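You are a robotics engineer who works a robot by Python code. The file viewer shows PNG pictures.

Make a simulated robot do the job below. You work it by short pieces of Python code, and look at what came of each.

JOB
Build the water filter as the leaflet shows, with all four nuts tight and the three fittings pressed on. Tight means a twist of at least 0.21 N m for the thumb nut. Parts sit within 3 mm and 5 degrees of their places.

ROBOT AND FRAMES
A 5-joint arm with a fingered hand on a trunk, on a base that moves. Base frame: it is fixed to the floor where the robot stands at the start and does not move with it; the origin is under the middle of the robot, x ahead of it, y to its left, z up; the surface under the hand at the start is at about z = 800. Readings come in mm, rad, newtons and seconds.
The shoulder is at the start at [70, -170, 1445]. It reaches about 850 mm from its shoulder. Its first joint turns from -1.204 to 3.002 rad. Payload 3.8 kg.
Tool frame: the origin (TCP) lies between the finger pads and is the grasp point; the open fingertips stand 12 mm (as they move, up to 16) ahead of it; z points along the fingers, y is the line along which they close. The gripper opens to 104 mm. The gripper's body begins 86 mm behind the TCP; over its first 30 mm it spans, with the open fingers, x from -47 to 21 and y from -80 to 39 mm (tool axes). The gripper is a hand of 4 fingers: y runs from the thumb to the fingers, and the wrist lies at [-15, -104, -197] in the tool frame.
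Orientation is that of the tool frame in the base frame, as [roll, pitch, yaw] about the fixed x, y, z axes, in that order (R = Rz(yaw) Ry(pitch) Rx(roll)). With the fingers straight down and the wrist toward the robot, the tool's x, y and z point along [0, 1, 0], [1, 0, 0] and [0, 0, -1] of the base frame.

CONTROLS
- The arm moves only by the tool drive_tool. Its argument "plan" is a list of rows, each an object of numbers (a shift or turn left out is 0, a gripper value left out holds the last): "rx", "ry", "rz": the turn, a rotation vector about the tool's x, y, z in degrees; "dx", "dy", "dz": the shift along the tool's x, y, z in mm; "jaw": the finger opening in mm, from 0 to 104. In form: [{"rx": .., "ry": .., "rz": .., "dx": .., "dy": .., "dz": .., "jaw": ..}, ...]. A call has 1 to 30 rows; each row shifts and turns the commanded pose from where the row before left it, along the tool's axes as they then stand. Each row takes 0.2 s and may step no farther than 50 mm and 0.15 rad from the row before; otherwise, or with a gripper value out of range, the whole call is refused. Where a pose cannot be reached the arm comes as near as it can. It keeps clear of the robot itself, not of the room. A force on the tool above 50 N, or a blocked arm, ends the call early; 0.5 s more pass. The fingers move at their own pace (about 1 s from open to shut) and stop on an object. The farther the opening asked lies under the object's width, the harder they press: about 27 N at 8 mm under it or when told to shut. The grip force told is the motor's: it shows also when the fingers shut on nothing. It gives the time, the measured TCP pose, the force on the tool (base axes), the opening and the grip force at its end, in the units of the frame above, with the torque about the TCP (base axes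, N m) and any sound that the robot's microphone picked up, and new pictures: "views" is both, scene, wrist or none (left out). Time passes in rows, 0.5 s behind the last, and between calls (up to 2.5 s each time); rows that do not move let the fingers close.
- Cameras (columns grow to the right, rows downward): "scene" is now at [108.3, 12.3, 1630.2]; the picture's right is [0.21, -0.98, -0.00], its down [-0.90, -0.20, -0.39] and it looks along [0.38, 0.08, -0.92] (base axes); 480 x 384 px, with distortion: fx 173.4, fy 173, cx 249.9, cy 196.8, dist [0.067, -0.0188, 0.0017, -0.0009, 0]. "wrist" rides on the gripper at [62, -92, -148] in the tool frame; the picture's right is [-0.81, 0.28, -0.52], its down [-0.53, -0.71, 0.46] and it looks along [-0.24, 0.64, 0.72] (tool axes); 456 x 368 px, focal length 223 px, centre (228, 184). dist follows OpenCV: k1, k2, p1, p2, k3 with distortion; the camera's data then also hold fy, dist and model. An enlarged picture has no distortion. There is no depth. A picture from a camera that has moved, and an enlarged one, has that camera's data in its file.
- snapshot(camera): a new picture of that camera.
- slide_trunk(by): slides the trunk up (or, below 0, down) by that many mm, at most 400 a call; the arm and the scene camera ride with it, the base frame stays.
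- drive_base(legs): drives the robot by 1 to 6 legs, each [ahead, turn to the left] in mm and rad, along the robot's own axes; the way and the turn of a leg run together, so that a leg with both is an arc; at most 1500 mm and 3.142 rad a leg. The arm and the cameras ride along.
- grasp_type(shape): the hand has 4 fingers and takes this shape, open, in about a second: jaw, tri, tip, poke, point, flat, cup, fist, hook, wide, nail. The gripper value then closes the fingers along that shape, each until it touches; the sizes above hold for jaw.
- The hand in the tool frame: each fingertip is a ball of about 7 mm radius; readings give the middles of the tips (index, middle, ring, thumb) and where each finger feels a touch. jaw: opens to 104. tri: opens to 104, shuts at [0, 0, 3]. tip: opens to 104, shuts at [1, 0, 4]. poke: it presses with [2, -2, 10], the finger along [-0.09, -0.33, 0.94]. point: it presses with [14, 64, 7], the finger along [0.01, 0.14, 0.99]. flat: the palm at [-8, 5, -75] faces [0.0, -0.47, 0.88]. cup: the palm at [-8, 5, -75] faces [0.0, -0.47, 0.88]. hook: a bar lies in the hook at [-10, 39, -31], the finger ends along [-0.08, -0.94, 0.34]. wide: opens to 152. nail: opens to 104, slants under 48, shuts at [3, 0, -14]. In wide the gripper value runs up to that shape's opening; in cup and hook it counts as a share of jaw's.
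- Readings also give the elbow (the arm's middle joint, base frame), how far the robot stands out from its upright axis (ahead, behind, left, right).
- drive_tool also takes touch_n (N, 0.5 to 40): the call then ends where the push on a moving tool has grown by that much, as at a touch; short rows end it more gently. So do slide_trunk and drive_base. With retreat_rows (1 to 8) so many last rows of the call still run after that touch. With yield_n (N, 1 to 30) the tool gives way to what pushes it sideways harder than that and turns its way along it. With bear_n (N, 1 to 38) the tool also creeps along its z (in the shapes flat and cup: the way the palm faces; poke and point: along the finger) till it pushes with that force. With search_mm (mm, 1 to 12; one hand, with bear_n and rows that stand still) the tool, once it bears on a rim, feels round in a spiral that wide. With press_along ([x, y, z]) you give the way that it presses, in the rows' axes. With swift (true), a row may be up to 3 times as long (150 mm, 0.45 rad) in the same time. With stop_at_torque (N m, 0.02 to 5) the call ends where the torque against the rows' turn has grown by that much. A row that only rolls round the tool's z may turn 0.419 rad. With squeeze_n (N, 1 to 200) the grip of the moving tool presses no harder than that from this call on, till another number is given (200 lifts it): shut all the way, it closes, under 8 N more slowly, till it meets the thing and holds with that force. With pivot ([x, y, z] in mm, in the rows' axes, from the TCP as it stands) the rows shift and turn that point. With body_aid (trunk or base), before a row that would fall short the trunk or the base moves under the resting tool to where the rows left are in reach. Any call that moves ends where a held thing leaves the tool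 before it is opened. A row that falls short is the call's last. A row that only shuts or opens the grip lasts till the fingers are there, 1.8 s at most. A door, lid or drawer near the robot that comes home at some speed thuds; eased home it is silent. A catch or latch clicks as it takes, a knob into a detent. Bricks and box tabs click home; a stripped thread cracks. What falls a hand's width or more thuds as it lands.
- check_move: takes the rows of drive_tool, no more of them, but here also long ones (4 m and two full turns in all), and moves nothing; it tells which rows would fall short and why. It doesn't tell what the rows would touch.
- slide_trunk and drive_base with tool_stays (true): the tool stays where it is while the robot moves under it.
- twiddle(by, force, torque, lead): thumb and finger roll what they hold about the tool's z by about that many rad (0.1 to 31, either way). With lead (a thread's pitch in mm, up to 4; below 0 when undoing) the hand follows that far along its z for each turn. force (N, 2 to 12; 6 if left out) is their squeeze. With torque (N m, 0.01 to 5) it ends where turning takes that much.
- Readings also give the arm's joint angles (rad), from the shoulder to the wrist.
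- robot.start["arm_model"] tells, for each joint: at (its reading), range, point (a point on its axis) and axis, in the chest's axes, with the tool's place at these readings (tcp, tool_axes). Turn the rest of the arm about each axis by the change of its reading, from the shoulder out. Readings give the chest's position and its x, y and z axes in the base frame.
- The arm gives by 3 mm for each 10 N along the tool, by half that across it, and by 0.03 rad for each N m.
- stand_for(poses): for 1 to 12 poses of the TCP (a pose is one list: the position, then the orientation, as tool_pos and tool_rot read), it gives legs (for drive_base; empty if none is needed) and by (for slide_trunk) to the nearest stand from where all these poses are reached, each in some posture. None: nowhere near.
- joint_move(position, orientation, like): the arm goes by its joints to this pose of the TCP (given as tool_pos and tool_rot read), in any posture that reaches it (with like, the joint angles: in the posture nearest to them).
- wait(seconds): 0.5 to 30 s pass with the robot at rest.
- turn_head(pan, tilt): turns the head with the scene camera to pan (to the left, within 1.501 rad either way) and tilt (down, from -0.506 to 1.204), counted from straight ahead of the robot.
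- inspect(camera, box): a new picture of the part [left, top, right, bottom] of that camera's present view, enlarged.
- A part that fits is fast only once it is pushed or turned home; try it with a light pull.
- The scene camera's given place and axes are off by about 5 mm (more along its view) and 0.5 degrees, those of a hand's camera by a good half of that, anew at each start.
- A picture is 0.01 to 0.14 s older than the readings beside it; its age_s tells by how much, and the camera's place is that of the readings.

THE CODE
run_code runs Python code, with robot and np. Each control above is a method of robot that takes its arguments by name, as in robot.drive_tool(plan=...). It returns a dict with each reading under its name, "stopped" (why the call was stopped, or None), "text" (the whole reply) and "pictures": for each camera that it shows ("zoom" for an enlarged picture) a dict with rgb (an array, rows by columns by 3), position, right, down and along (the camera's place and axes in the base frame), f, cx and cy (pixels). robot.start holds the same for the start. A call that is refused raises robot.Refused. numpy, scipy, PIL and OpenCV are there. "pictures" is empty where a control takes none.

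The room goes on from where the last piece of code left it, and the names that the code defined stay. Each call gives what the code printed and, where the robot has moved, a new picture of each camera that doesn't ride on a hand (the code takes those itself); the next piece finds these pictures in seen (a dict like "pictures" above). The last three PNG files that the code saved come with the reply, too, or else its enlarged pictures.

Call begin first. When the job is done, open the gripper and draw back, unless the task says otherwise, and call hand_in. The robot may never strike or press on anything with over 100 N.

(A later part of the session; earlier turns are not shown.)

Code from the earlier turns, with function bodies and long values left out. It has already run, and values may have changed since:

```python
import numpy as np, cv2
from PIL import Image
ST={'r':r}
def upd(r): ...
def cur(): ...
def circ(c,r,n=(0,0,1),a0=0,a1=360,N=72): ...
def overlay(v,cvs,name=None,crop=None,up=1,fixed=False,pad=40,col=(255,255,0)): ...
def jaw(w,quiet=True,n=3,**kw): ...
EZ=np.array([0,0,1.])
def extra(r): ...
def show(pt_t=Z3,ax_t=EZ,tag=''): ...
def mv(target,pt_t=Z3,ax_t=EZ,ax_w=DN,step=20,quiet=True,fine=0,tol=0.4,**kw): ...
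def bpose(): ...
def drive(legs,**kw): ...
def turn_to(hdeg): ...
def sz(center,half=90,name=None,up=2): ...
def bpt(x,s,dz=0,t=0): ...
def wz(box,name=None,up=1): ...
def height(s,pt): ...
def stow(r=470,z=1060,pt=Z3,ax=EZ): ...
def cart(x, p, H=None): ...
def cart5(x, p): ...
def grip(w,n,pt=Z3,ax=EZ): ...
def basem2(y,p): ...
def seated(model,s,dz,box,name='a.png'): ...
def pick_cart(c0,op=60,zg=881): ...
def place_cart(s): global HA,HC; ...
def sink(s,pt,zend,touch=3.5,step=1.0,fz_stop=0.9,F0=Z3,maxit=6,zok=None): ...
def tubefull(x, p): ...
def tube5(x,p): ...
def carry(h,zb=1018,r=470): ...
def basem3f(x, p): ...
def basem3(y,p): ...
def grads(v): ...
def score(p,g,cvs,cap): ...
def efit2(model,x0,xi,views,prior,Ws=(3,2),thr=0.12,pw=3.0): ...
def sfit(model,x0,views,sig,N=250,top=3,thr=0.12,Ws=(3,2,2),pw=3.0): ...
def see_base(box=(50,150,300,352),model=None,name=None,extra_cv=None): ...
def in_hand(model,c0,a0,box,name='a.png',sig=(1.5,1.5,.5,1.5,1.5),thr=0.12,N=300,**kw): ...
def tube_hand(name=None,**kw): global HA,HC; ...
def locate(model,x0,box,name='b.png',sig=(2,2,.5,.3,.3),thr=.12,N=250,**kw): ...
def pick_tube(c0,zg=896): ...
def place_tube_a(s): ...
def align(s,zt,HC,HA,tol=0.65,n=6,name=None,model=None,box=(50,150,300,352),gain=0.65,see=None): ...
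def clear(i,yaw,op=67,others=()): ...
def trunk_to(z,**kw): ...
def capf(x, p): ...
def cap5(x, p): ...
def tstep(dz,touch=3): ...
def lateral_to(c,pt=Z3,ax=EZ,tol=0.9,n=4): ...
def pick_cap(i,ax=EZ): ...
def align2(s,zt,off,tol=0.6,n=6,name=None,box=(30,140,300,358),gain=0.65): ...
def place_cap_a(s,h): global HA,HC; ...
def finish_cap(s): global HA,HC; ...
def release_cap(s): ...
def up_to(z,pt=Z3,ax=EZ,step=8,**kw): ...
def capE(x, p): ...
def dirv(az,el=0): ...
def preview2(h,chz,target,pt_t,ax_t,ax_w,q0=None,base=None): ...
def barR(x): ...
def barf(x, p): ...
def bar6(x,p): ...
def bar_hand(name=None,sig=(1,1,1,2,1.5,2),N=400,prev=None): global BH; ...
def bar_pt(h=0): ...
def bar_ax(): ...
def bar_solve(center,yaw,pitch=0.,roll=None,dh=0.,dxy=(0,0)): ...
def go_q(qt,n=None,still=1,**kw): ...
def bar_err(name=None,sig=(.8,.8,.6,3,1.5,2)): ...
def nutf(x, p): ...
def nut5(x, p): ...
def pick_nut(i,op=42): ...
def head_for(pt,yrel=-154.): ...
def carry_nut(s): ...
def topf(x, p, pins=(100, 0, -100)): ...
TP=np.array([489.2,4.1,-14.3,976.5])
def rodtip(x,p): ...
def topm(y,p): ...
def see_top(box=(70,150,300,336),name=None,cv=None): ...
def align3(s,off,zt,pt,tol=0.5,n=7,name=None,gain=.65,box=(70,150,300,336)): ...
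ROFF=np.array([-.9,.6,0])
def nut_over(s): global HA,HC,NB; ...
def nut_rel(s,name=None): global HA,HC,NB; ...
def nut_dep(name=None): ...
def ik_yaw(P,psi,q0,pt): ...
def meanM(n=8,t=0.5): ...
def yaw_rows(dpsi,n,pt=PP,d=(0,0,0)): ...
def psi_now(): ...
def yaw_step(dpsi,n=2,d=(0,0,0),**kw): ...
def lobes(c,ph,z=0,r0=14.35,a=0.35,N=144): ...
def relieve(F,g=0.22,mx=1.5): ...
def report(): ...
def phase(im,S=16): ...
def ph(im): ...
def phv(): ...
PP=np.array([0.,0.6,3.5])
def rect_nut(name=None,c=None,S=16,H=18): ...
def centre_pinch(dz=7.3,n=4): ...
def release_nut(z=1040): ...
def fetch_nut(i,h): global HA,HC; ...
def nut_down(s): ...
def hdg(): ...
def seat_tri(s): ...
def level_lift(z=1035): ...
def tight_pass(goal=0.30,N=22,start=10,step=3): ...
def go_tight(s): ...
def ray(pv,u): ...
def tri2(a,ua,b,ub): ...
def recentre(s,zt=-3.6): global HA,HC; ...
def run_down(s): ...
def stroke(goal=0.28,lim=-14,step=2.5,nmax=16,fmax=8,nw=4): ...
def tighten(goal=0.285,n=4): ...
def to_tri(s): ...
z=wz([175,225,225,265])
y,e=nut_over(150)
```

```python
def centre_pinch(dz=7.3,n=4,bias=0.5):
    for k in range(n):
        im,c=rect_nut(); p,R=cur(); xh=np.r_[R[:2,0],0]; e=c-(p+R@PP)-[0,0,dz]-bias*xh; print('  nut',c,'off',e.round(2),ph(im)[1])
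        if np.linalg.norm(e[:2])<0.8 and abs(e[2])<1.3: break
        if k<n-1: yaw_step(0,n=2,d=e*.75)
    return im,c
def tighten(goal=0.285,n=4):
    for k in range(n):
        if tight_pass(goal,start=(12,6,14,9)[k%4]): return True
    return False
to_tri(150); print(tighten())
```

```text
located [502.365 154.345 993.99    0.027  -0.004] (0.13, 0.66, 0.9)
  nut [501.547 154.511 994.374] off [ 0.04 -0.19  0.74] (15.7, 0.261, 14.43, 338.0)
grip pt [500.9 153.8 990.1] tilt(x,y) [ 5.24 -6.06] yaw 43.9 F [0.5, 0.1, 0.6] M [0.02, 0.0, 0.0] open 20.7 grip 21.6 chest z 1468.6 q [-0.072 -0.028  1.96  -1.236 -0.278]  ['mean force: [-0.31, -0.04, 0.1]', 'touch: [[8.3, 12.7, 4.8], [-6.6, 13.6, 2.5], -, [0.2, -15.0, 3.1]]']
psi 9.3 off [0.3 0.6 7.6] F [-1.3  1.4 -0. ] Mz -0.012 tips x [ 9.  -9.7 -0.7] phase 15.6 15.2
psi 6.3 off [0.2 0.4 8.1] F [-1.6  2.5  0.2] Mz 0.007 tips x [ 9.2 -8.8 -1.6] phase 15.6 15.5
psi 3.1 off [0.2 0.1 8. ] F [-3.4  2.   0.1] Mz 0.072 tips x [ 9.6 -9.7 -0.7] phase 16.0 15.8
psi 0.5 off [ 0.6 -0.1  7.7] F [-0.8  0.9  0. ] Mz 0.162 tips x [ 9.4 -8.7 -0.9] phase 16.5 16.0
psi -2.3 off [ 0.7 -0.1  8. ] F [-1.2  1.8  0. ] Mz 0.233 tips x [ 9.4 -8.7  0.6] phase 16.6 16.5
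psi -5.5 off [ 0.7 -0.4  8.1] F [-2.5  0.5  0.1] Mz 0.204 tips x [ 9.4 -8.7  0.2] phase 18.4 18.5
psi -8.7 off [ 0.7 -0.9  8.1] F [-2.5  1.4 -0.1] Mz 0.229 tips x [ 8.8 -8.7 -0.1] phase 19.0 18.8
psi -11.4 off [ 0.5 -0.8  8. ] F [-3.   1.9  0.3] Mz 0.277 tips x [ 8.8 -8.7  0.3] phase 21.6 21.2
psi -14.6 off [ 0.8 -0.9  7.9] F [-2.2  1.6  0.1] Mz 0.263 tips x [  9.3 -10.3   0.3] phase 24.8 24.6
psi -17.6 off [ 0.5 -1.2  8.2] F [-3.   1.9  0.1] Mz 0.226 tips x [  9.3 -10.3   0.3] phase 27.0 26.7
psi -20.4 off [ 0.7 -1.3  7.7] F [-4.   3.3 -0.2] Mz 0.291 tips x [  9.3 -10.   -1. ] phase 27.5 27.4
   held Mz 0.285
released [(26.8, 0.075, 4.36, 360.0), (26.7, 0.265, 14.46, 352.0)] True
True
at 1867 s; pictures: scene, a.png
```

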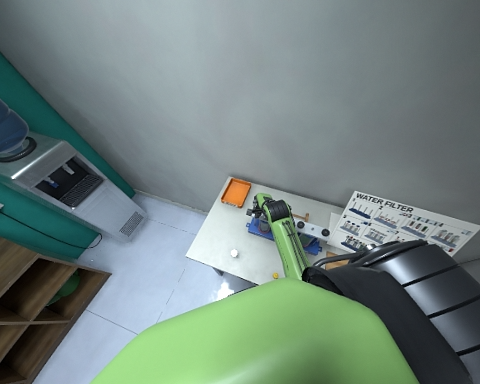

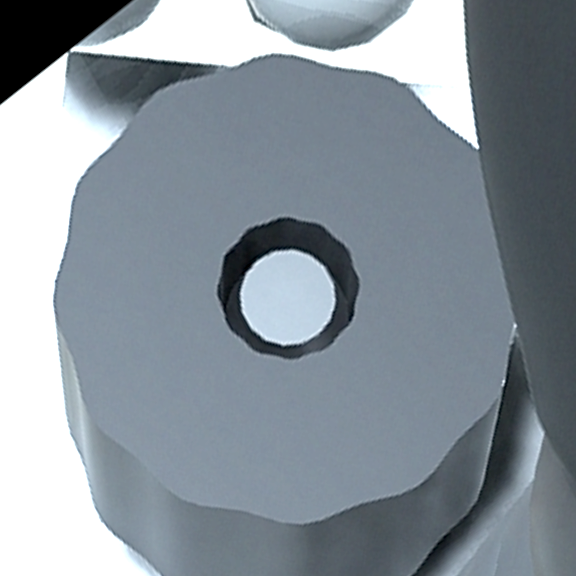

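```python
print(tighten(0.315,n=3)); level_lift(1040)
```

```text
nut [501.281 154.768 993.916] off [0.07 1.14 0.09] (26.9, 0.263, 14.46, 349.0)
  nut [501.032 154.73  994.11 ] off [-0.08  1.2   0.38] (26.8, 0.262, 14.44, 347.0)
  nut [501.014 155.269 994.074] off [0.2  0.03 0.04] (26.9, 0.262, 14.46, 347.0)
grip pt [500.2 154.7 990. ] tilt(x,y) [ 5.13 -5.52] yaw 43.2 F [-1.0, -1.0, -0.5] M [0.0, 0.0, 0.02] open 20.7 grip 22.0 chest z 1469.0 q [-0.075 -0.028  1.962 -1.229 -0.264]  ['mean force: [0.07, -0.08, 0.18]', 'touch: [[7.1, 13.4, 4.1], [-7.0, 12.3, 3.1], -, [0.1, -14.2, 1.7]]']
psi 8.8 off [ 0.4 -0.1  7.4] F [-0.5 -1.9  0.3] Mz 0.112 tips x [ 8.3 -9.2 -1. ] phase 26.9 26.8
psi 5.9 off [ 0.3 -0.5  7.4] F [-0.4 -3.5  0.3] Mz 0.205 tips x [ 8.3 -9.2 -0.4] phase 27.3 27.5
psi 2.7 off [-0.1 -0.6  8. ] F [ 0.3 -5.   0.1] Mz 0.287 tips x [ 8.3 -9.2 -1.8] phase 29.2 29.2
psi -0.6 off [-2.2  2.1  7.5] F [ 0.9 14.3  0.1] Mz 0.045 tips x [ 9.7 -7.7 15.2] phase 13.8 26.3
side load / stop
released [(19.6, 0.213, 4.48, 157.0), (7.0, 0.225, 13.78, 229.0)] False
  nut [501.828 155.766 995.231] off [-0.3   0.91  0.92] (28.4, 0.259, 14.44, 356.0)
  nut [501.406 153.864 994.426] off [-0.21 -0.3   0.02] (28.2, 0.255, 14.41, 353.0)
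grip pt [500.9 153.8 990.9] tilt(x,y) [ 2.55 -3.31] yaw 38.1 F [-1.0, -0.5, 0.1] M [-0.01, 0.01, 0.09] open 19.5 grip 18.9 chest z 1467.8 q [-0.072 -0.017  1.962 -1.241 -0.148]  ['mean force: [0.19, -0.24, 0.25]', 'touch: [[5.4, 11.8, 3.7], [-7.2, 11.8, 3.6], -, [0.1, -15.5, 3.3]]']
psi 3.3 off [ 0.  -0.1  7.1] F [ 0.4  2.1 -0.6] Mz 0.161 tips x [ 8.1 -8.8 -1.4] phase 28.9 28.8
psi 0.6 off [-0.3  0.1  7.2] F [-1.8  1.9  0.1] Mz 0.214 tips x [  8.1 -10.2  -0.3] phase 28.9 28.9
psi -2.6 off [-0.4  0.9  7.2] F [-0.  -1.  -0.1] Mz 0.170 tips x [ 10.1 -10.2  -0.3] phase 29.1 28.9
psi -5.7 off [-0.3  0.2  7.2] F [-1.1  2.1 -0.1] Mz 0.129 tips x [  7.4 -10.2   0.6] phase 29.2 28.7
psi -9.1 off [-0.8  0.2  7.1] F [-2.4  4.9 -0.2] Mz -0.042 tips x [ 9.2 -8.3 -0.1] phase 28.8 28.7
thumb slid
released [(28.7, 0.081, 4.34, 360.0), (28.4, 0.261, 14.42, 336.0)] False
  nut [501.558 155.047 995.91 ] off [-0.79 -0.53 -0.33] (28.5, 0.263, 14.41, 340.0)
  nut [502.147 155.182 993.752] off [ 0.2  -0.09 -0.49] (28.6, 0.264, 14.41, 339.0)
grip pt [500.9 153.  990.6] tilt(x,y) [ 6.2  -6.55] yaw 45.4 F [-0.4, 0.9, -0.2] M [0.04, 0.0, 0.06] open 20.3 grip 21.7 chest z 1469.0 q [-0.077 -0.033  1.963 -1.229 -0.314]  ['mean force: [0.04, 0.12, 0.14]', 'touch: [[7.0, 13.2, 4.3], [-8.4, 11.9, 2.6], -, [-0.1, -14.5, 1.7]]']
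psi 11.1 off [0.6 0.2 7.2] F [-2.5  2.7  0.1] Mz 0.111 tips x [  8.  -10.3  -1.4] phase 28.0 28.4
psi 8.3 off [0.6 0.2 6.8] F [-1.6  1.9  0. ] Mz 0.162 tips x [ 9.1 -9.2 -1.5] phase 28.5 28.6
psi 5.5 off [ 0.6 -0.2  7.6] F [-0.6  2.2 -0.1] Mz 0.239 tips x [ 8.4 -8.8 -0.5] phase 29.2 29.1
psi 2.3 off [0.2 0.3 7. ] F [-2.4  2.8 -0.4] Mz 0.280 tips x [ 8.4 -8.8 -0.1] phase 3.4 3.4
psi -0.7 off [0.1 0.2 7.2] F [-3.3  2.6 -0.6] Mz 0.282 tips x [  8.4 -10.4  -0.1] phase 6.3 6.9
psi -3.9 off [ 0.2 -0.1  7.4] F [-3.7  4.1 -0.9] Mz 0.285 tips x [  8.4 -10.4  -0.9] phase 9.4 9.8
psi -6.5 off [ 0.2 -0.5  7.5] F [-3.6  4.4 -1. ] Mz 0.299 tips x [  8.4 -10.4  -0.9] phase 9.9 10.0
psi -9.8 off [-0.5  1.2  7.2] F [-2.6  1.2 -0.7] Mz 0.187 tips x [  6.6 -10.   -0.1] phase 10.6 10.5
thumb slid
released [(9.8, 0.076, 4.33, 360.0), (9.8, 0.26, 14.36, 348.0)] False
False
 pt [ 503.8  151.8 1038.6] tilt(x,y) [-0.15 -0.16] yaw 31.6 F [0.0, -0.4, 0.0] M [0.01, -0.03, 0.02] open 41.6 grip 0.1 chest z 1468.2 q [-0.024  0.     2.091 -1.424 -0.003]
at 1949 s; pictures: scene, a.png
```

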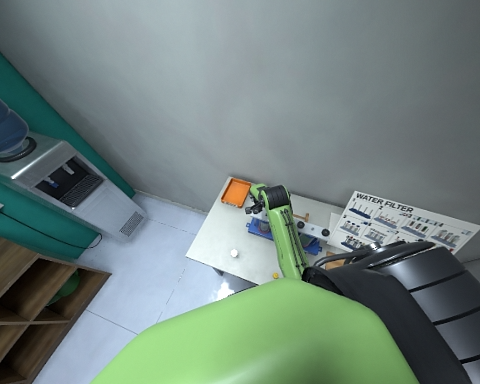

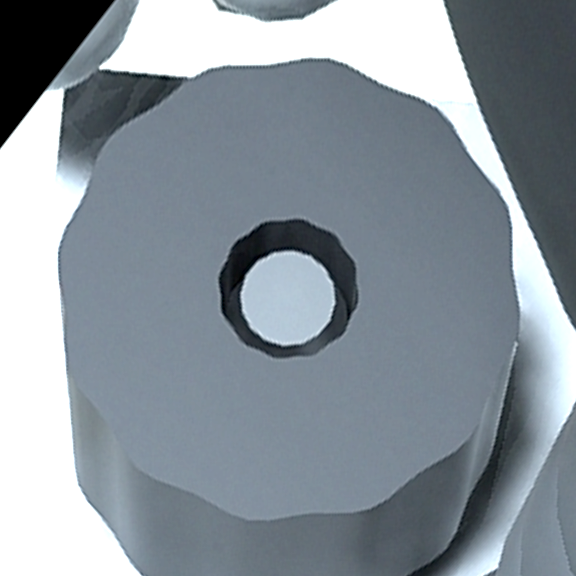

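```python
def go_tight(s):
    turn_to(head_for(bpt(TP,s),-160)); mv(bpt(TP,s,60)+ROFF,step=10); seat_tri(s); ST['psi0']=psi_now()
go_tight(50); print(tighten(0.295,n=2)); level_lift(1040)
```

```text
located [493.126  54.817 994.146   0.014   0.007] (0.2, 0.69, 0.88)
  nut [493.02   55.274 994.289] off [-0.38 -0.95  0.36] (19.4, 0.263, 14.47, 327.0)
  nut [492.648  53.811 994.224] off [-0.65  0.49 -0.51] (19.4, 0.26, 14.49, 351.0)
  nut [492.778  55.682 995.232] off [ 0.08 -0.75 -0.4 ] (19.5, 0.266, 14.45, 349.0)
grip pt [492.1  55.7 991.8] tilt(x,y) [ 4.23 -6.65] yaw 32.7 F [0.1, -0.1, -0.7] M [0.03, 0.03, -0.06] open 18.8 grip 21.8 chest z 1469.0 q [-0.145 -0.019  2.033 -1.23  -0.258]  ['mean force: [-0.12, 0.07, -0.2]', 'touch: [[6.7, 12.9, 3.3], [-5.8, 13.5, 4.1], -, [0.0, -14.2, 3.5]]']
psi 9.1 off [-0.4 -0.2  7.4] F [-2.2 -0.1 -0.1] Mz 0.020 tips x [ 8.7 -7.5 -0.2] phase 18.8 19.2
psi 6.2 off [-0.6 -0.3  7.7] F [-2.8  1.3 -0.1] Mz 0.099 tips x [ 8.7 -7.5 -0.2] phase 19.9 19.5
psi 3.4 off [-0.5 -0.6  7.5] F [-2.   0.5  0. ] Mz 0.176 tips x [ 8.7 -7.5  0.1] phase 21.0 20.9
psi 0.1 off [-0.2 -0.4  7.5] F [ 0.2 -0.6  0. ] Mz 0.190 tips x [ 8.7 -7.5  1.1] phase 24.3 24.3
psi -2.5 off [-0.2 -0.2  7.6] F [0.7 1.  0.3] Mz 0.202 tips x [ 8.7 -7.5  1.1] phase 27.2 27.0
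psi -5.7 off [-0.2 -0.2  7.9] F [0.3 1.5 0.2] Mz 0.198 tips x [ 8.7 -7.5  1.1] phase 29.7 29.4
psi -8.6 off [-0.  -0.3  7.7] F [0.  2.2 0.2] Mz 0.204 tips x [ 9.  -7.8  1.1] phase 1.6 1.7
psi -11.5 off [ 0.1 -0.4  7.8] F [0.7 1.6 0.3] Mz 0.227 tips x [ 9.  -7.8  1.1] phase 3.9 3.7
psi -14.5 off [-0.  -0.6  7.7] F [-1.5  0.9  0.1] Mz 0.224 tips x [  8.7 -10.    1.1] phase 7.7 7.4
psi -17.9 off [-0.1 -1.2  7.7] F [-0.9  3.   0. ] Mz 0.267 tips x [  8.7 -10.   -0.1] phase 8.7 8.5
psi -20.7 off [-0.3 -1.1  7.7] F [-0.6  4.6  0.1] Mz 0.289 tips x [  8.7 -10.   -0.1] phase 11.1 10.8
released [(10.2, 0.077, 4.33, 360.0), (10.2, 0.264, 14.35, 327.0)] False
  nut [491.787  54.882 995.708] off [-0.84  0.58  0.6 ] (10.3, 0.262, 14.4, 350.0)
  nut [492.188  55.64  994.748] off [ 0.17 -0.17  0.74] (10.2, 0.263, 14.4, 332.0)
grip pt [492.   55.7 990.2] tilt(x,y) [ 1.71 -3.37] yaw 26.4 F [0.5, 0.6, -0.2] M [0.04, -0.01, 0.02] open 19.4 grip 15.1 chest z 1468.9 q [-0.145 -0.005  2.032 -1.237 -0.12 ]  ['mean force: [0.76, 0.19, -0.01]', 'touch: [[6.1, 12.4, 4.9], [-7.7, 12.2, 4.2], -, [-0.1, -14.7, 2.7]]']
psi 3.0 off [-0.2 -0.2  7.8] F [ 0.6 -1.6 -0.2] Mz 0.086 tips x [ 9.5 -9.2 -0.1] phase 10.2 10.5
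psi 0.1 off [-0.  -1.   7.8] F [0.3 2.6 0. ] Mz 0.088 tips x [ 9.7 -9.2  1.9] phase 10.4 10.5
psi -3.3 off [ 0.4 -1.6  7.7] F [-0.8  4.6  0.1] Mz 0.072 tips x [ 9.7 -9.2  1.1] phase 10.7 10.7
psi -6.1 off [ 0.2 -1.8  8.1] F [-1.2  7.3 -0.1] Mz 0.129 tips x [ 9.7 -9.2  0. ] phase 10.5 10.8
psi -8.8 off [ 0.2 -1.7  7.9] F [-1.2  7.7  0. ] Mz 0.186 tips x [ 9.7 -9.2  0. ] phase 10.8 10.9
psi -12.2 off [-0.1 -0.7  7.6] F [-1.   7.7 -0. ] Mz 0.179 tips x [ 9.6 -8.6  0.6] phase 11.1 10.6
psi -15.0 off [-0.1 -0.8  7.7] F [-1.6  7.4  0. ] Mz 0.209 tips x [ 9.6 -8.4  0.5] phase 11.1 10.9
psi -17.8 off [ 0.  -1.2  7.6] F [0.3 5.4 0. ] Mz 0.252 tips x [ 9.6 -9.2  0.5] phase 11.3 11.1
psi -20.8 off [-0.2 -0.9  7.7] F [-0.8  6.6  0.2] Mz 0.295 tips x [ 9.6 -8.8  0.5] phase 13.3 13.2
   held Mz 0.285
released [(12.8, 0.074, 4.36, 360.0), (12.7, 0.262, 14.43, 342.0)] True
True
 pt [ 491.9   50.5 1039.8] tilt(x,y) [-0.11 -0.29] yaw 20.1 F [0.9, 0.3, -0.3] M [0.03, 0.01, 0.01] open 43.5 grip 0.2 chest z 1468.3 q [-0.103  0.017  2.171 -1.422  0.024]
at 2039 s; pictures: scene, a.png
```

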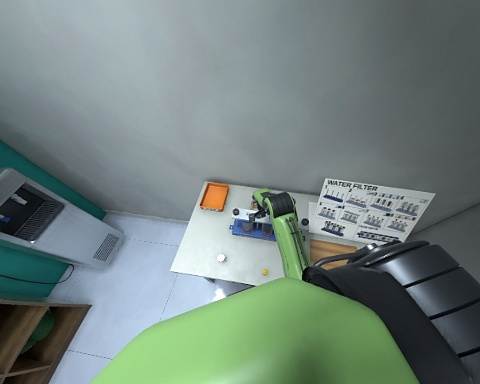

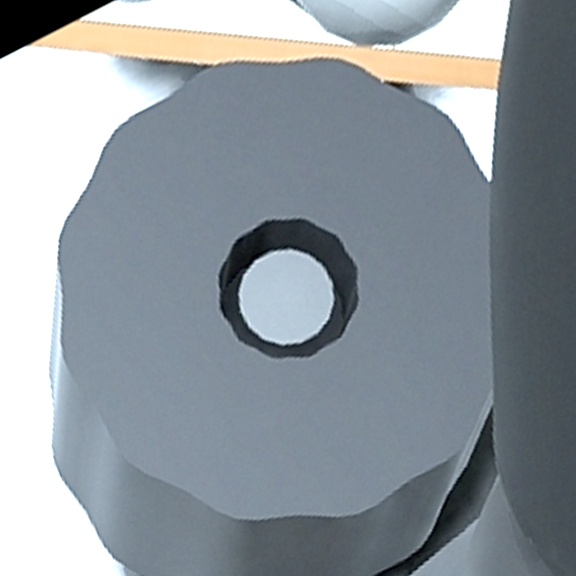

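```python
def tighten(goal=0.285,n=4):
    for k in range(n):
        if tight_pass(goal,start=(12,14,10,13)[k%4]): return True
    return False
go_tight(-50); print(tighten(0.30,n=3)); level_lift(1040)
```

```text
located [483.239 -44.785 994.008   0.016   0.023] (0.18, 0.66, 0.81)
  nut [482.384 -45.234 994.386] off [-0.17 -0.95 -0.75] (22.0, 0.262, 14.41, 351.0)
  nut [484.394 -43.779 995.333] off [ 1.04 -0.09 -0.8 ] (22.0, 0.262, 14.44, 349.0)
  nut [482.686 -45.381 994.397] off [ 0.23 -0.09 -0.04] (21.9, 0.265, 14.47, 345.0)
grip pt [481.9 -45.7 990.7] tilt(x,y) [ 2.74 -7.57] yaw 20.1 F [-0.5, 1.0, -0.2] M [0.04, 0.01, 0.02] open 20.8 grip 16.0 chest z 1468.3 q [-0.15  -0.012  2.035 -1.227 -0.253]  ['mean force: [0.17, 0.48, 0.1]', 'touch: [[6.2, 13.3, 4.5], [-7.1, 11.4, 4.2], -, [-0.2, -13.6, 3.1]]']
psi 9.3 off [0.4 0.6 7.5] F [1.  2.1 0.3] Mz 0.063 tips x [ 8.4 -9.3 -0.5] phase 25.3 25.4
psi 6.2 off [0.3 0.7 7.4] F [ 0.2  2.7 -0. ] Mz 0.056 tips x [ 8.4 -9.3 -0.5] phase 28.4 28.4
psi 3.4 off [0.1 0.8 7.2] F [0.2 3.3 0. ] Mz 0.053 tips x [ 8.9 -8.1 -0.4] phase 28.5 28.6
psi 0.3 off [-0.   0.5  7.7] F [ 0.4  3.1 -0.1] Mz 0.088 tips x [ 8.9 -8.6 -0.4] phase 2.1 2.7
psi -2.6 off [0.4 0.3 7.1] F [0.5 2.6 0.1] Mz 0.093 tips x [ 8.5 -8.6 -0.1] phase 5.6 5.6
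psi -5.7 off [0.1 0.5 7.5] F [ 0.8  3.3 -0.1] Mz 0.116 tips x [ 8.5 -8.6 -0.1] phase 8.4 8.7
psi -8.5 off [-0.3  1.   7.9] F [0.7 5.7 0.3] Mz 0.097 tips x [ 8.1 -7.2 -0.4] phase 10.7 10.7
psi -11.7 off [-0.1  0.3  7.5] F [0.1 4.7 0.6] Mz 0.126 tips x [ 8.1 -8.1 -0.4] phase 14.2 14.0
psi -14.6 off [-0.1  0.5  7.5] F [0.7 4.6 0.2] Mz 0.121 tips x [ 9.6 -8.1 -0.4] phase 16.9 16.6
psi -17.7 off [-0.1  0.5  7.3] F [0.4 5.1 0.2] Mz 0.142 tips x [ 9.6 -8.1  0.1] phase 17.9 17.4
psi -20.5 off [0.  0.9 7.5] F [0.6 4.4 0.4] Mz 0.165 tips x [ 9.6 -8.1  0.6] phase 21.9 21.6
released [(21.1, 0.08, 4.35, 357.0), (21.0, 0.265, 14.4, 348.0)] False
  nut [483.139 -44.547 995.099] off [0.65 2.3  0.75] (21.0, 0.265, 14.46, 354.0)
  nut [484.048 -45.042 995.22 ] off [-0.53  0.2  -0.12] (21.1, 0.267, 14.44, 352.0)
grip pt [483.7 -45.3 991.4] tilt(x,y) [ 3.48 -8.5 ] yaw 21.7 F [-0.1, 0.2, 0.1] M [0.02, 0.02, -0.01] open 19.4 grip 15.4 chest z 1468.7 q [-0.152 -0.017  2.035 -1.22  -0.29 ]  ['mean force: [-0.03, 0.09, 0.04]', 'touch: [[6.8, 12.1, 3.9], [-7.0, 10.7, 3.3], -, [-0.3, -15.1, 3.6]]']
psi 10.8 off [-0.1  0.3  7.1] F [ 0.8 -1.4  0.1] Mz 0.073 tips x [ 8.5 -7.9 -1.4] phase 21.6 21.3
psi 8.1 off [-0.2  0.1  7.6] F [ 1.3 -0.3  0.4] Mz 0.155 tips x [ 8.4 -9.4 -1.4] phase 23.1 22.9
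psi 5.2 off [-0.  -0.   7.4] F [ 1.3 -1.2  0.8] Mz 0.191 tips x [  8.  -10.    0.1] phase 26.7 26.9
psi 2.2 off [-0.2  0.5  7.6] F [ 1.5 -0.8  0.6] Mz 0.119 tips x [ 9.1 -9.5  0.1] phase 29.3 29.3
psi -0.9 off [-0.3  0.1  7.7] F [ 0.5 -2.8  0.3] Mz 0.186 tips x [10.2 -9.5  0.6] phase 0.3 0.1
psi -3.9 off [-0.1 -0.2  7.4] F [0.7 0.  0.1] Mz 0.220 tips x [  8.1 -10.3   0.1] phase 6.0 6.3
psi -6.8 off [-0.2  0.2  7.4] F [1.2 2.3 0. ] Mz 0.175 tips x [ 8.9 -8.9  0.1] phase 7.3 7.4
psi -9.8 off [ 0.2 -0.1  7.2] F [2.1 3.5 0.3] Mz 0.216 tips x [ 8.9 -8.3 -0.6] phase 7.6 7.6
psi -12.8 off [-0.2  0.2  8. ] F [1.  3.4 0.5] Mz 0.261 tips x [ 8.9 -8.3  0.2] phase 10.7 10.6
psi -15.9 off [-0.1  0.4  7.9] F [0.8 1.1 0. ] Mz 0.262 tips x [ 9.7 -8.3  0.2] phase 13.6 13.3
psi -18.9 off [-0.2  0.2  8. ] F [0.5 0.7 0.4] Mz 0.270 tips x [ 9.7 -8.3  0.2] phase 16.1 15.7
psi -21.7 off [-0.1  0.1  7.8] F [0.3 1.  0.2] Mz 0.280 tips x [ 9.7 -8.3  0.2] phase 18.5 18.4
released [(18.2, 0.078, 4.36, 360.0), (17.9, 0.259, 14.45, 350.0)] False
  nut [483.829 -44.127 995.17 ] off [-0.31  1.3  -0.25] (18.0, 0.26, 14.45, 344.0)
  nut [483.87  -45.571 994.09 ] off [ 0.23  0.05 -0.03] (17.8, 0.261, 14.45, 345.0)
grip pt [483.3 -45.8 990.3] tilt(x,y) [ 1.96 -6.16] yaw 17.9 F [0.5, -0.4, 0.5] M [0.0, 0.0, 0.06] open 19.5 grip 21.9 chest z 1468.5 q [-0.148 -0.01   2.033 -1.23  -0.204]  ['mean force: [0.16, 0.01, 0.13]', 'touch: [[6.5, 11.6, 3.7], [-7.2, 11.8, 3.3], -, [-0.3, -15.5, 2.7]]']
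psi 7.0 off [-0.   0.4  7.5] F [0.4 0.7 0.1] Mz 0.140 tips x [10.2 -8.2 -1.4] phase 18.3 18.3
psi 4.2 off [-0.1  0.2  7.9] F [ 1.1 -2.   0.8] Mz 0.241 tips x [10.2 -8.2 -1.4] phase 18.9 18.8
psi 0.6 off [-0.4 -1.8  7.9] F [0.5 5.2 0.1] Mz 0.060 tips x [ 7.6 -8.5  2.1] phase 18.3 18.5
thumb slid
released [(18.4, 0.078, 4.36, 360.0), (18.0, 0.265, 14.45, 320.0)] False
False
 pt [ 483.6  -45.1 1040.2] tilt(x,y) [-0.32 -0.04] yaw 7.9 F [0.3, -0.4, 0.9] M [0.01, -0.01, 0.03] open 42.5 grip 0.0 chest z 1468.8 q [-0.098  0.012  2.169 -1.431  0.019]
at 2150 s; pictures: scene, a.png
```

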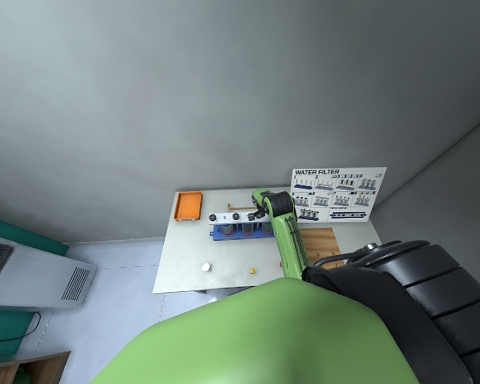

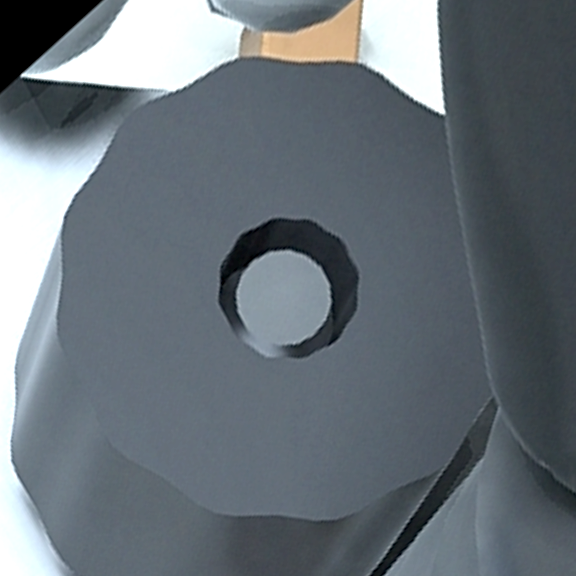

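```python
import time; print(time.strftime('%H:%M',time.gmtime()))
def stroke(goal=0.28,lim=-14,step=2.5,nmax=16,fmax=8,nw=4):
    h=ST['psi0']; d=np.zeros(3); best=0; out=[]; res=False
    for k in range(nmax):
        if psi_now()-h-step<lim: break
        r=yaw_step(-step,d=d); ex=[l for l in extra(r) if not l.startswith(('touch','mean force'))]
        if ex: print(ex)
        F,M,sd=meanM(nw); im,c=rect_nut(); o=ph(im); p,R=cur(); e=c-(p+R@PP); r=ST['r']
        Mz=M[2]+np.cross((p-c)/1000,F)[2]; a=o[1][0] if o[1] else -1; out.append(f'{Mz:.3f}@{a}({F[1]:.0f})')
        if np.linalg.norm(F)>fmax or np.linalg.norm(e[:2])>3.2 or r['stopped']: out.append(f'side load {np.linalg.norm(F):.0f}'); break
        if Mz>=goal:
            F,M,sd=meanM(8); Mz=M[2]+np.cross((p-c)/1000,F)[2]; out.append(f'held {Mz:.3f}')
            if Mz>=goal-0.015: res=True; break
        best=max(best,Mz)
        if best>0.15 and Mz<best-0.11: out.append('thumb slid'); break
        d=np.r_[np.clip(e[:2]*.4*(np.abs(e[:2])>1.0),-.8,.8),0]
    print('  ',' '.join(out)); return res
def centre_pinch(dz=7.3,n=4,bias=0.6):
    for k in range(n):
        im,c=rect_nut(); p,R=cur(); xh=np.r_[R[:2,0],0]; e=c-(p+R@PP)-[0,0,dz]-bias*xh
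        if np.linalg.norm(e[:2])<0.8 and abs(e[2])<1.3: break
        if k<n-1: yaw_step(0,n=2,d=e*.75)
    print('  start phase',ph(im)[1][0],'off',e.round(1)); return im,c
def tight_pass(goal=0.30,N=22,start=10,step=3):
    d=ST['psi0']+start+2-psi_now(); r=yaw_step(d,n=int(abs(d)/3)+1,touch_n=4); assert not r['stopped']; yaw_step(-2,n=1); centre_pinch(dz=7.0)
    r=upd(robot.drive_tool(plan=[dict(jaw=0.)]+[{}]*6,squeeze_n=N))
    ok=stroke(goal=goal,lim=-22,step=step); jaw(42,n=4); im,c=rect_nut('a.png'); o=ph(im)[1]; print('   released',o and o[0],ok); return ok
def round_nut(s,goal=0.30,n=4):
    print('NUT',s); go_tight(s); ok=tighten(goal,n); level_lift(1040); return ok
round_nut(-150); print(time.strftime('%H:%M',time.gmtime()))
```

```text
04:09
NUT -150
located [ 474.428 -146.148  994.185    0.001    0.015] (0.21, 0.65, 0.83)
  start phase 26.5 off [0.7 0.4 0.1]
   0.028@26.9(-3) 0.153@26.8(-3) 0.223@26.9(-4) 0.050@26.8(6) thumb slid
   released 26.8 False
  start phase 26.8 off [-0.1  0.6  1.2]
   0.067@26.9(-1) 0.127@27.1(-3) 0.186@27.2(-5) 0.169@27.1(-5) -0.102@26.6(3) thumb slid
   released 26.8 False
  start phase 26.5 off [-0.4 -0.2  0.6]
   0.107@26.9(1) 0.091@26.6(3) 0.129@26.6(3) 0.158@26.8(3) 0.201@26.9(5) 0.237@27.1(5) 0.293@27.3(3) 0.313@27.6(4) held 0.309
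   released 26.9 True
 pt [ 473.5 -146.1 1039. ] tilt(x,y) [-0.14  0.07] yaw -5.3 F [-0.3, 0.1, 0.1] M [0.0, -0.02, -0.02] open 42.6 grip 0.1 chest z 1468.1 q [-0.04   0.016  2.105 -1.421  0.028]  
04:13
at 2238 s; pictures: scene, a.png
```

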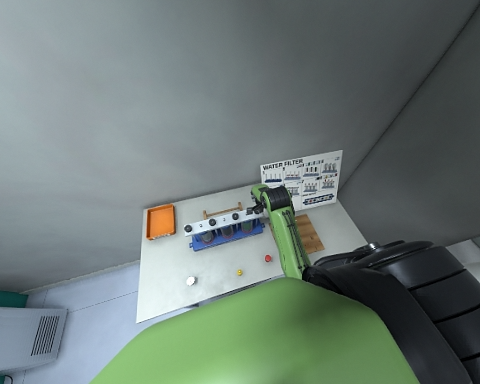

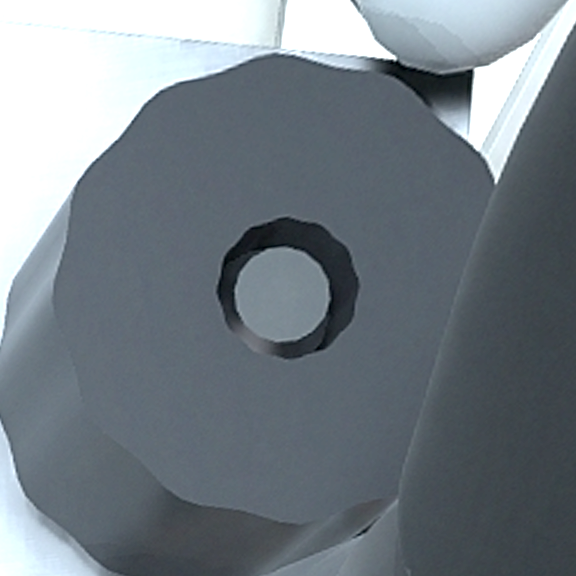

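```python
round_nut(150)
```

```text
NUT 150
located [502.495 154.255 994.177  -0.007  -0.005] (0.26, 0.79, 0.88)
  start phase 9.7 off [ 0.5 -0.1 -0.1]
   -0.002@9.4(-1) 0.041@9.6(-1) 0.154@9.5(-2) 0.216@10.2(-1) 0.280@12.2(-2) 0.285@14.0(-2) 0.299@15.5(1) 0.320@17.8(3) held 0.317
   released 17.2 True
 pt [ 502.   153.6 1039.4] tilt(x,y) [-0.03 -0.02] yaw 30.8 F [0.1, -0.2, 0.8] M [-0.01, 0.0, 0.01] open 43.4 grip 0.0 chest z 1470.0 q [-0.04   0.026  2.105 -1.421  0.042]
at 2282 s; pictures: scene, a.png
```

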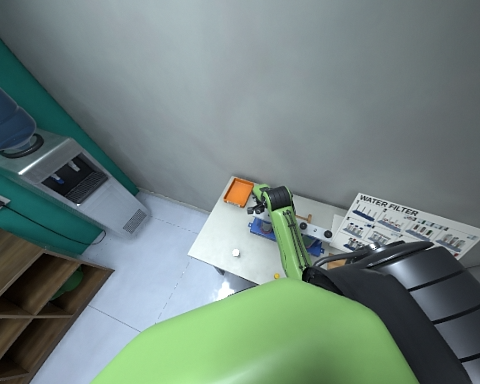

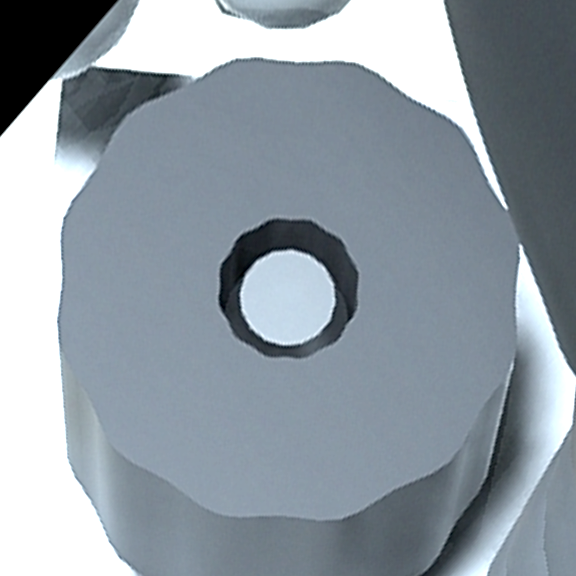

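```python
round_nut(50,0.31); round_nut(-50,0.31)
```

```text
NUT 50
located [492.442  54.091 994.081  -0.007   0.012] (0.17, 0.69, 0.86)
  start phase 12.6 off [ 0.1  0.5 -0.5]
   0.114@12.4(1) 0.171@12.9(2) 0.260@13.6(1) 0.257@17.9(1) 0.262@20.5(1) 0.298@22.0(1) 0.302@24.7(-1) 0.323@26.4(0) held 0.315
   released 25.8 True
 pt [ 490.8   53.1 1038. ] tilt(x,y) [-0.23 -0.14] yaw 20.1 F [-0.3, -0.2, 0.0] M [0.02, 0.01, -0.01] open 42.6 grip 0.1 chest z 1467.7 q [-0.106  0.023  2.168 -1.421  0.033]  
NUT -50
located [484.059 -45.265 994.087   0.002   0.012] (0.21, 0.64, 0.8)
  start phase 18.1 off [0.4 0.2 0.3]
   0.118@18.2(-0) 0.262@18.7(-2) 0.064@18.1(7) thumb slid
   released 18.1 False
  start phase 18.1 off [-0.6  0.4  0.1]
   0.092@18.2(-1) 0.195@18.4(-1) 0.250@18.9(-3) 0.291@20.3(-4) 0.265@20.9(-5) 0.028@20.3(1) thumb slid
   released 20.3 False
  start phase 20.5 off [-0.6 -0.2  0.3]
   0.132@20.6(1) 0.200@20.6(-1) 0.161@20.8(-2) 0.252@20.9(-4) -0.004@20.2(5) thumb slid
   released 20.4 False
  start phase 20.1 off [-0.4  0.6 -0.1]
   0.100@20.3(-2) 0.231@20.9(-3) 0.293@22.3(-4) 0.109@27.4(1) side load 6
   released 22.8 False
 pt [ 482.2  -46.4 1039.7] tilt(x,y) [-0.03 -0.06] yaw 7.7 F [-0.1, 1.2, 0.9] M [0.03, 0.0, 0.01] open 42.9 grip 0.0 chest z 1469.1 q [-0.106  0.019  2.176 -1.424  0.028]
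at 2421 s; pictures: scene, a.png
```

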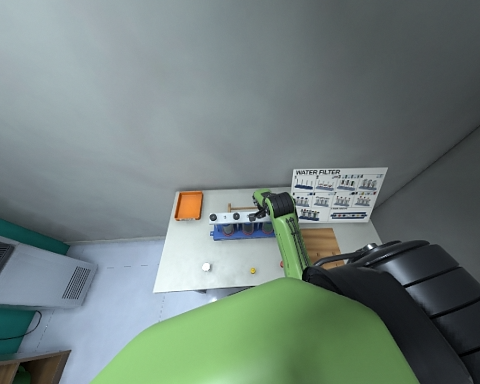

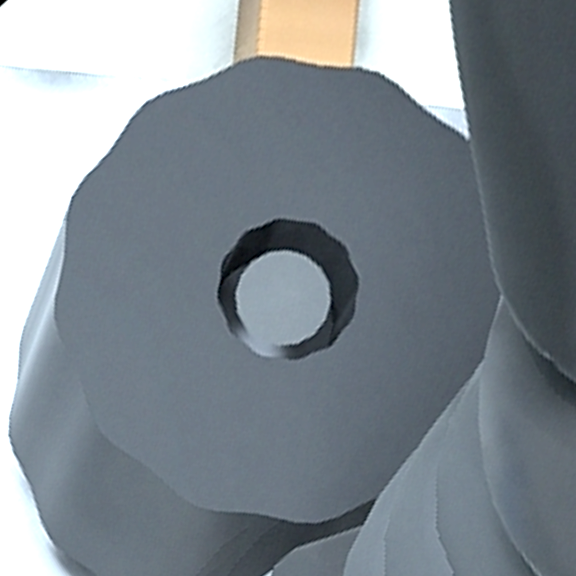

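```python
print(bpose())
stow(440,1050); turn_to(20); r=upd(robot.turn_head(pan=-0.75,tilt=0.9))
p=sz([545,-560,905],70,'a.png',2); p=sz([520,-500,850],130,'b.png',2); p=sz([525,-300,865],70,'c.png',2)
```

```text
[30.9   47.4    0.156]
at 2424 s; pictures: scene, a.png, b.png, c.png
```

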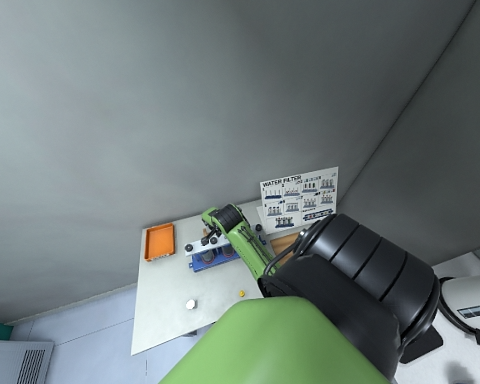

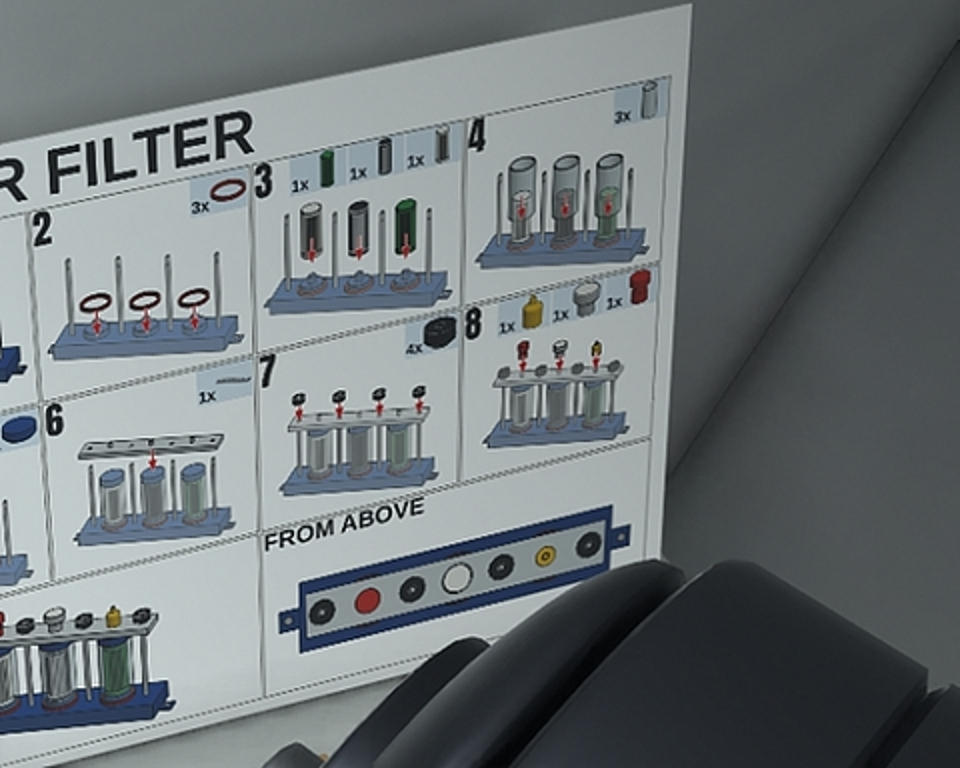

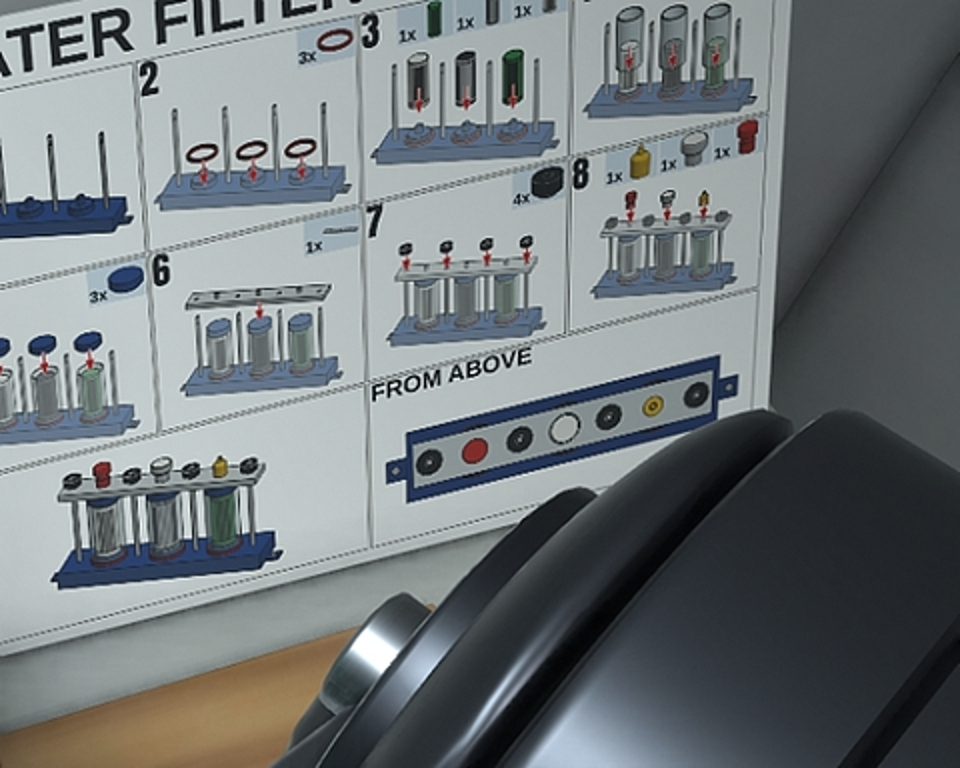

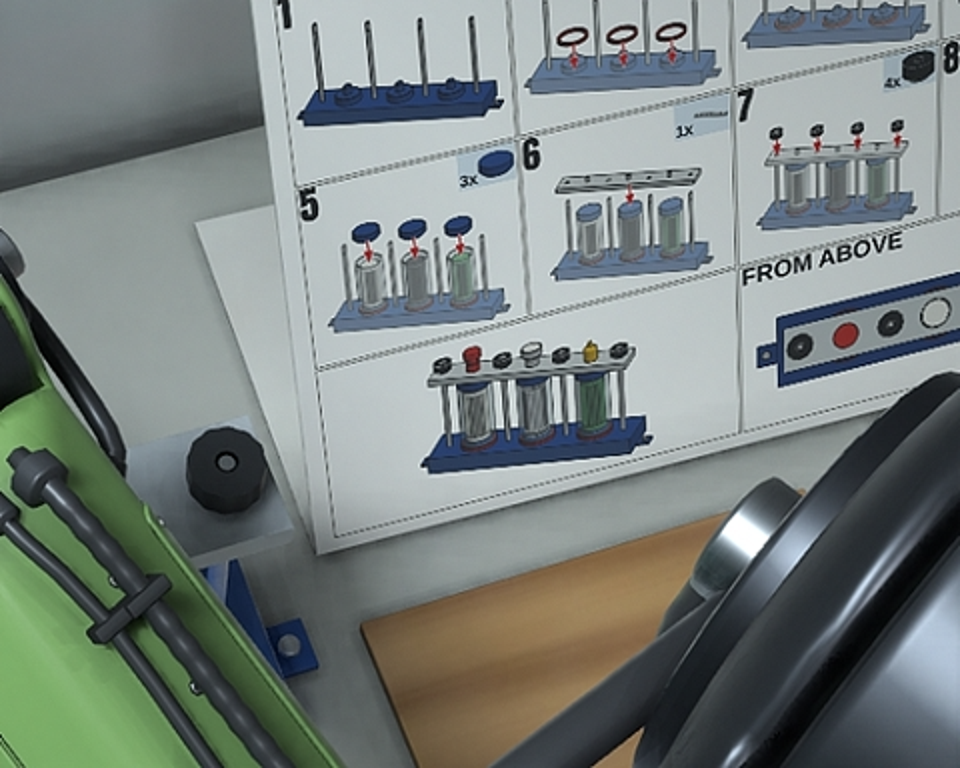

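```python
r=upd(robot.turn_head(pan=1.5,tilt=0.9)); a=r['pictures']['scene']['rgb']
r=upd(robot.turn_head(pan=-1.5,tilt=0.9)); b=r['pictures']['scene']['rgb']
Image.fromarray(np.hstack([a,b])).resize((1440,576)).save('a.png')
r=upd(robot.turn_head(pan=-0.3,tilt=1.0))
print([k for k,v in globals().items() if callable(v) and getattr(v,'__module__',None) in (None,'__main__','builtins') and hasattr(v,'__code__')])
```

```text
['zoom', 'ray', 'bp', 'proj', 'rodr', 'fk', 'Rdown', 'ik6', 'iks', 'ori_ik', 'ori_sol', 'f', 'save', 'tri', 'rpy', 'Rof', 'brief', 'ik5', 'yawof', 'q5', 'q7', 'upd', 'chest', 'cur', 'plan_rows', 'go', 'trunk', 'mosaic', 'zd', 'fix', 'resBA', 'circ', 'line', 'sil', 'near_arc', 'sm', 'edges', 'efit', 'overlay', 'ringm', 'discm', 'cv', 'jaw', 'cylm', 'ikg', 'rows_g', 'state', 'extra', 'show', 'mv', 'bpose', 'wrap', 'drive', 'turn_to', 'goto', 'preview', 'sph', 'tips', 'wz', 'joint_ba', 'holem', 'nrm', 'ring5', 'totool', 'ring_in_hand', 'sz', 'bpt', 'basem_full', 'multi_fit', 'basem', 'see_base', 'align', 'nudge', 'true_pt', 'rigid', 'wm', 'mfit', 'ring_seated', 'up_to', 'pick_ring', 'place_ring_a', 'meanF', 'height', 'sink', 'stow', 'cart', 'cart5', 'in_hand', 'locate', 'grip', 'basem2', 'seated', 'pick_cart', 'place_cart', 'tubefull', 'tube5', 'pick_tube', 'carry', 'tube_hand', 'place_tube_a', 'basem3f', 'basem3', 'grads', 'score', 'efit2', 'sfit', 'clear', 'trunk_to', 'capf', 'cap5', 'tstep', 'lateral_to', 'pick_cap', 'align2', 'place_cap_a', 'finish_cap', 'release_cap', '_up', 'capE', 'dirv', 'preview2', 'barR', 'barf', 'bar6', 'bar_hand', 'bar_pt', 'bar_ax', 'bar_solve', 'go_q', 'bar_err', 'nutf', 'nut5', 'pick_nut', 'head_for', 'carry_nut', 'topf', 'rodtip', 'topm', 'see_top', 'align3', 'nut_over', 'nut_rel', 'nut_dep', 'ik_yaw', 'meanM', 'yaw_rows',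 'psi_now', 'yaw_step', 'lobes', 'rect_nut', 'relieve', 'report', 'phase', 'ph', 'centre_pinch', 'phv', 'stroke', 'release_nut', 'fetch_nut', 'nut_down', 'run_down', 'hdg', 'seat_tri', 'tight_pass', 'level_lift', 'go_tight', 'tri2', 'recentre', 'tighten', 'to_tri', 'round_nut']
at 2431 s; pictures: scene, a.png
```

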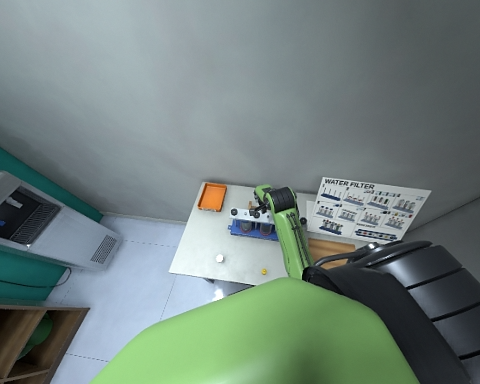

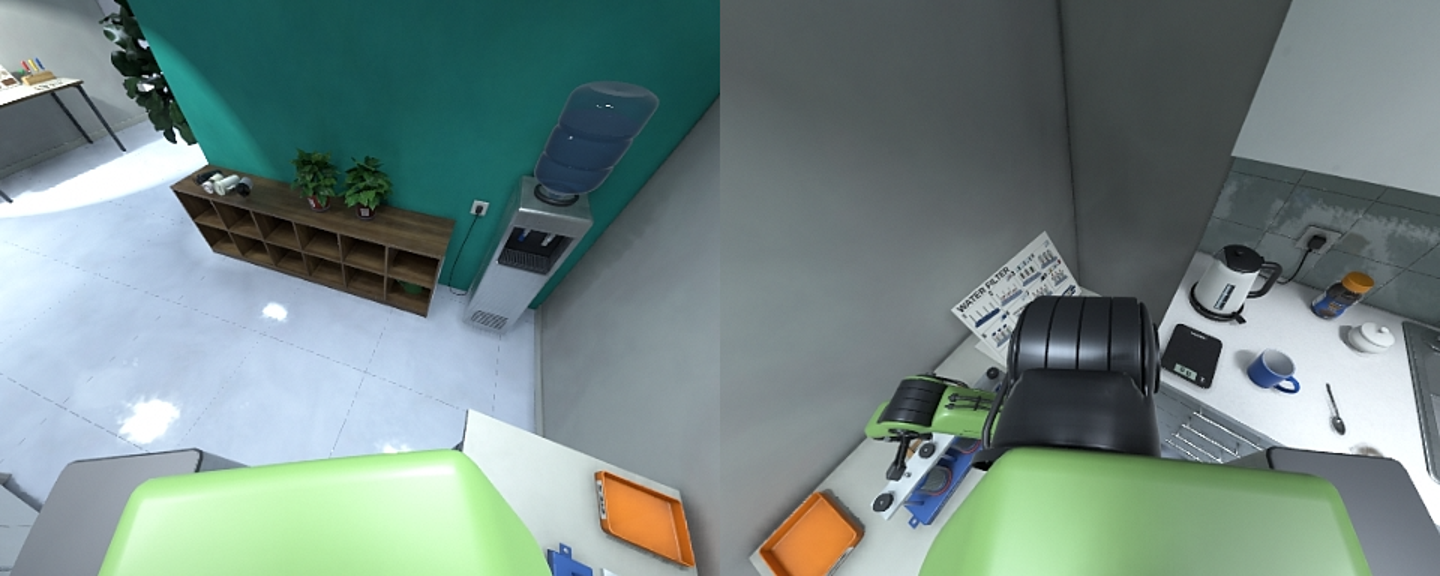

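```python
turn_to(-7); drive([[-122,0]],touch_n=8); print(bpose(),ST['r']['text'].split('stands out')[1][:40])
turn_to(15); r=upd(robot.turn_head(pan=-0.3,tilt=1.0))
V={}
for k,c in dict(red=(304,-131,820),yel=(296,13,820),gau=(341,215,820)).items():
    V[k]=sz(c,40,k+'.png',1.5)
```

```text
[-92.3    60.7    -0.117] : [504.0, 272.0, 309.0, 309.0]
chest pos
at 2439 s; pictures: scene, red.png, yel.png, gau.png
```

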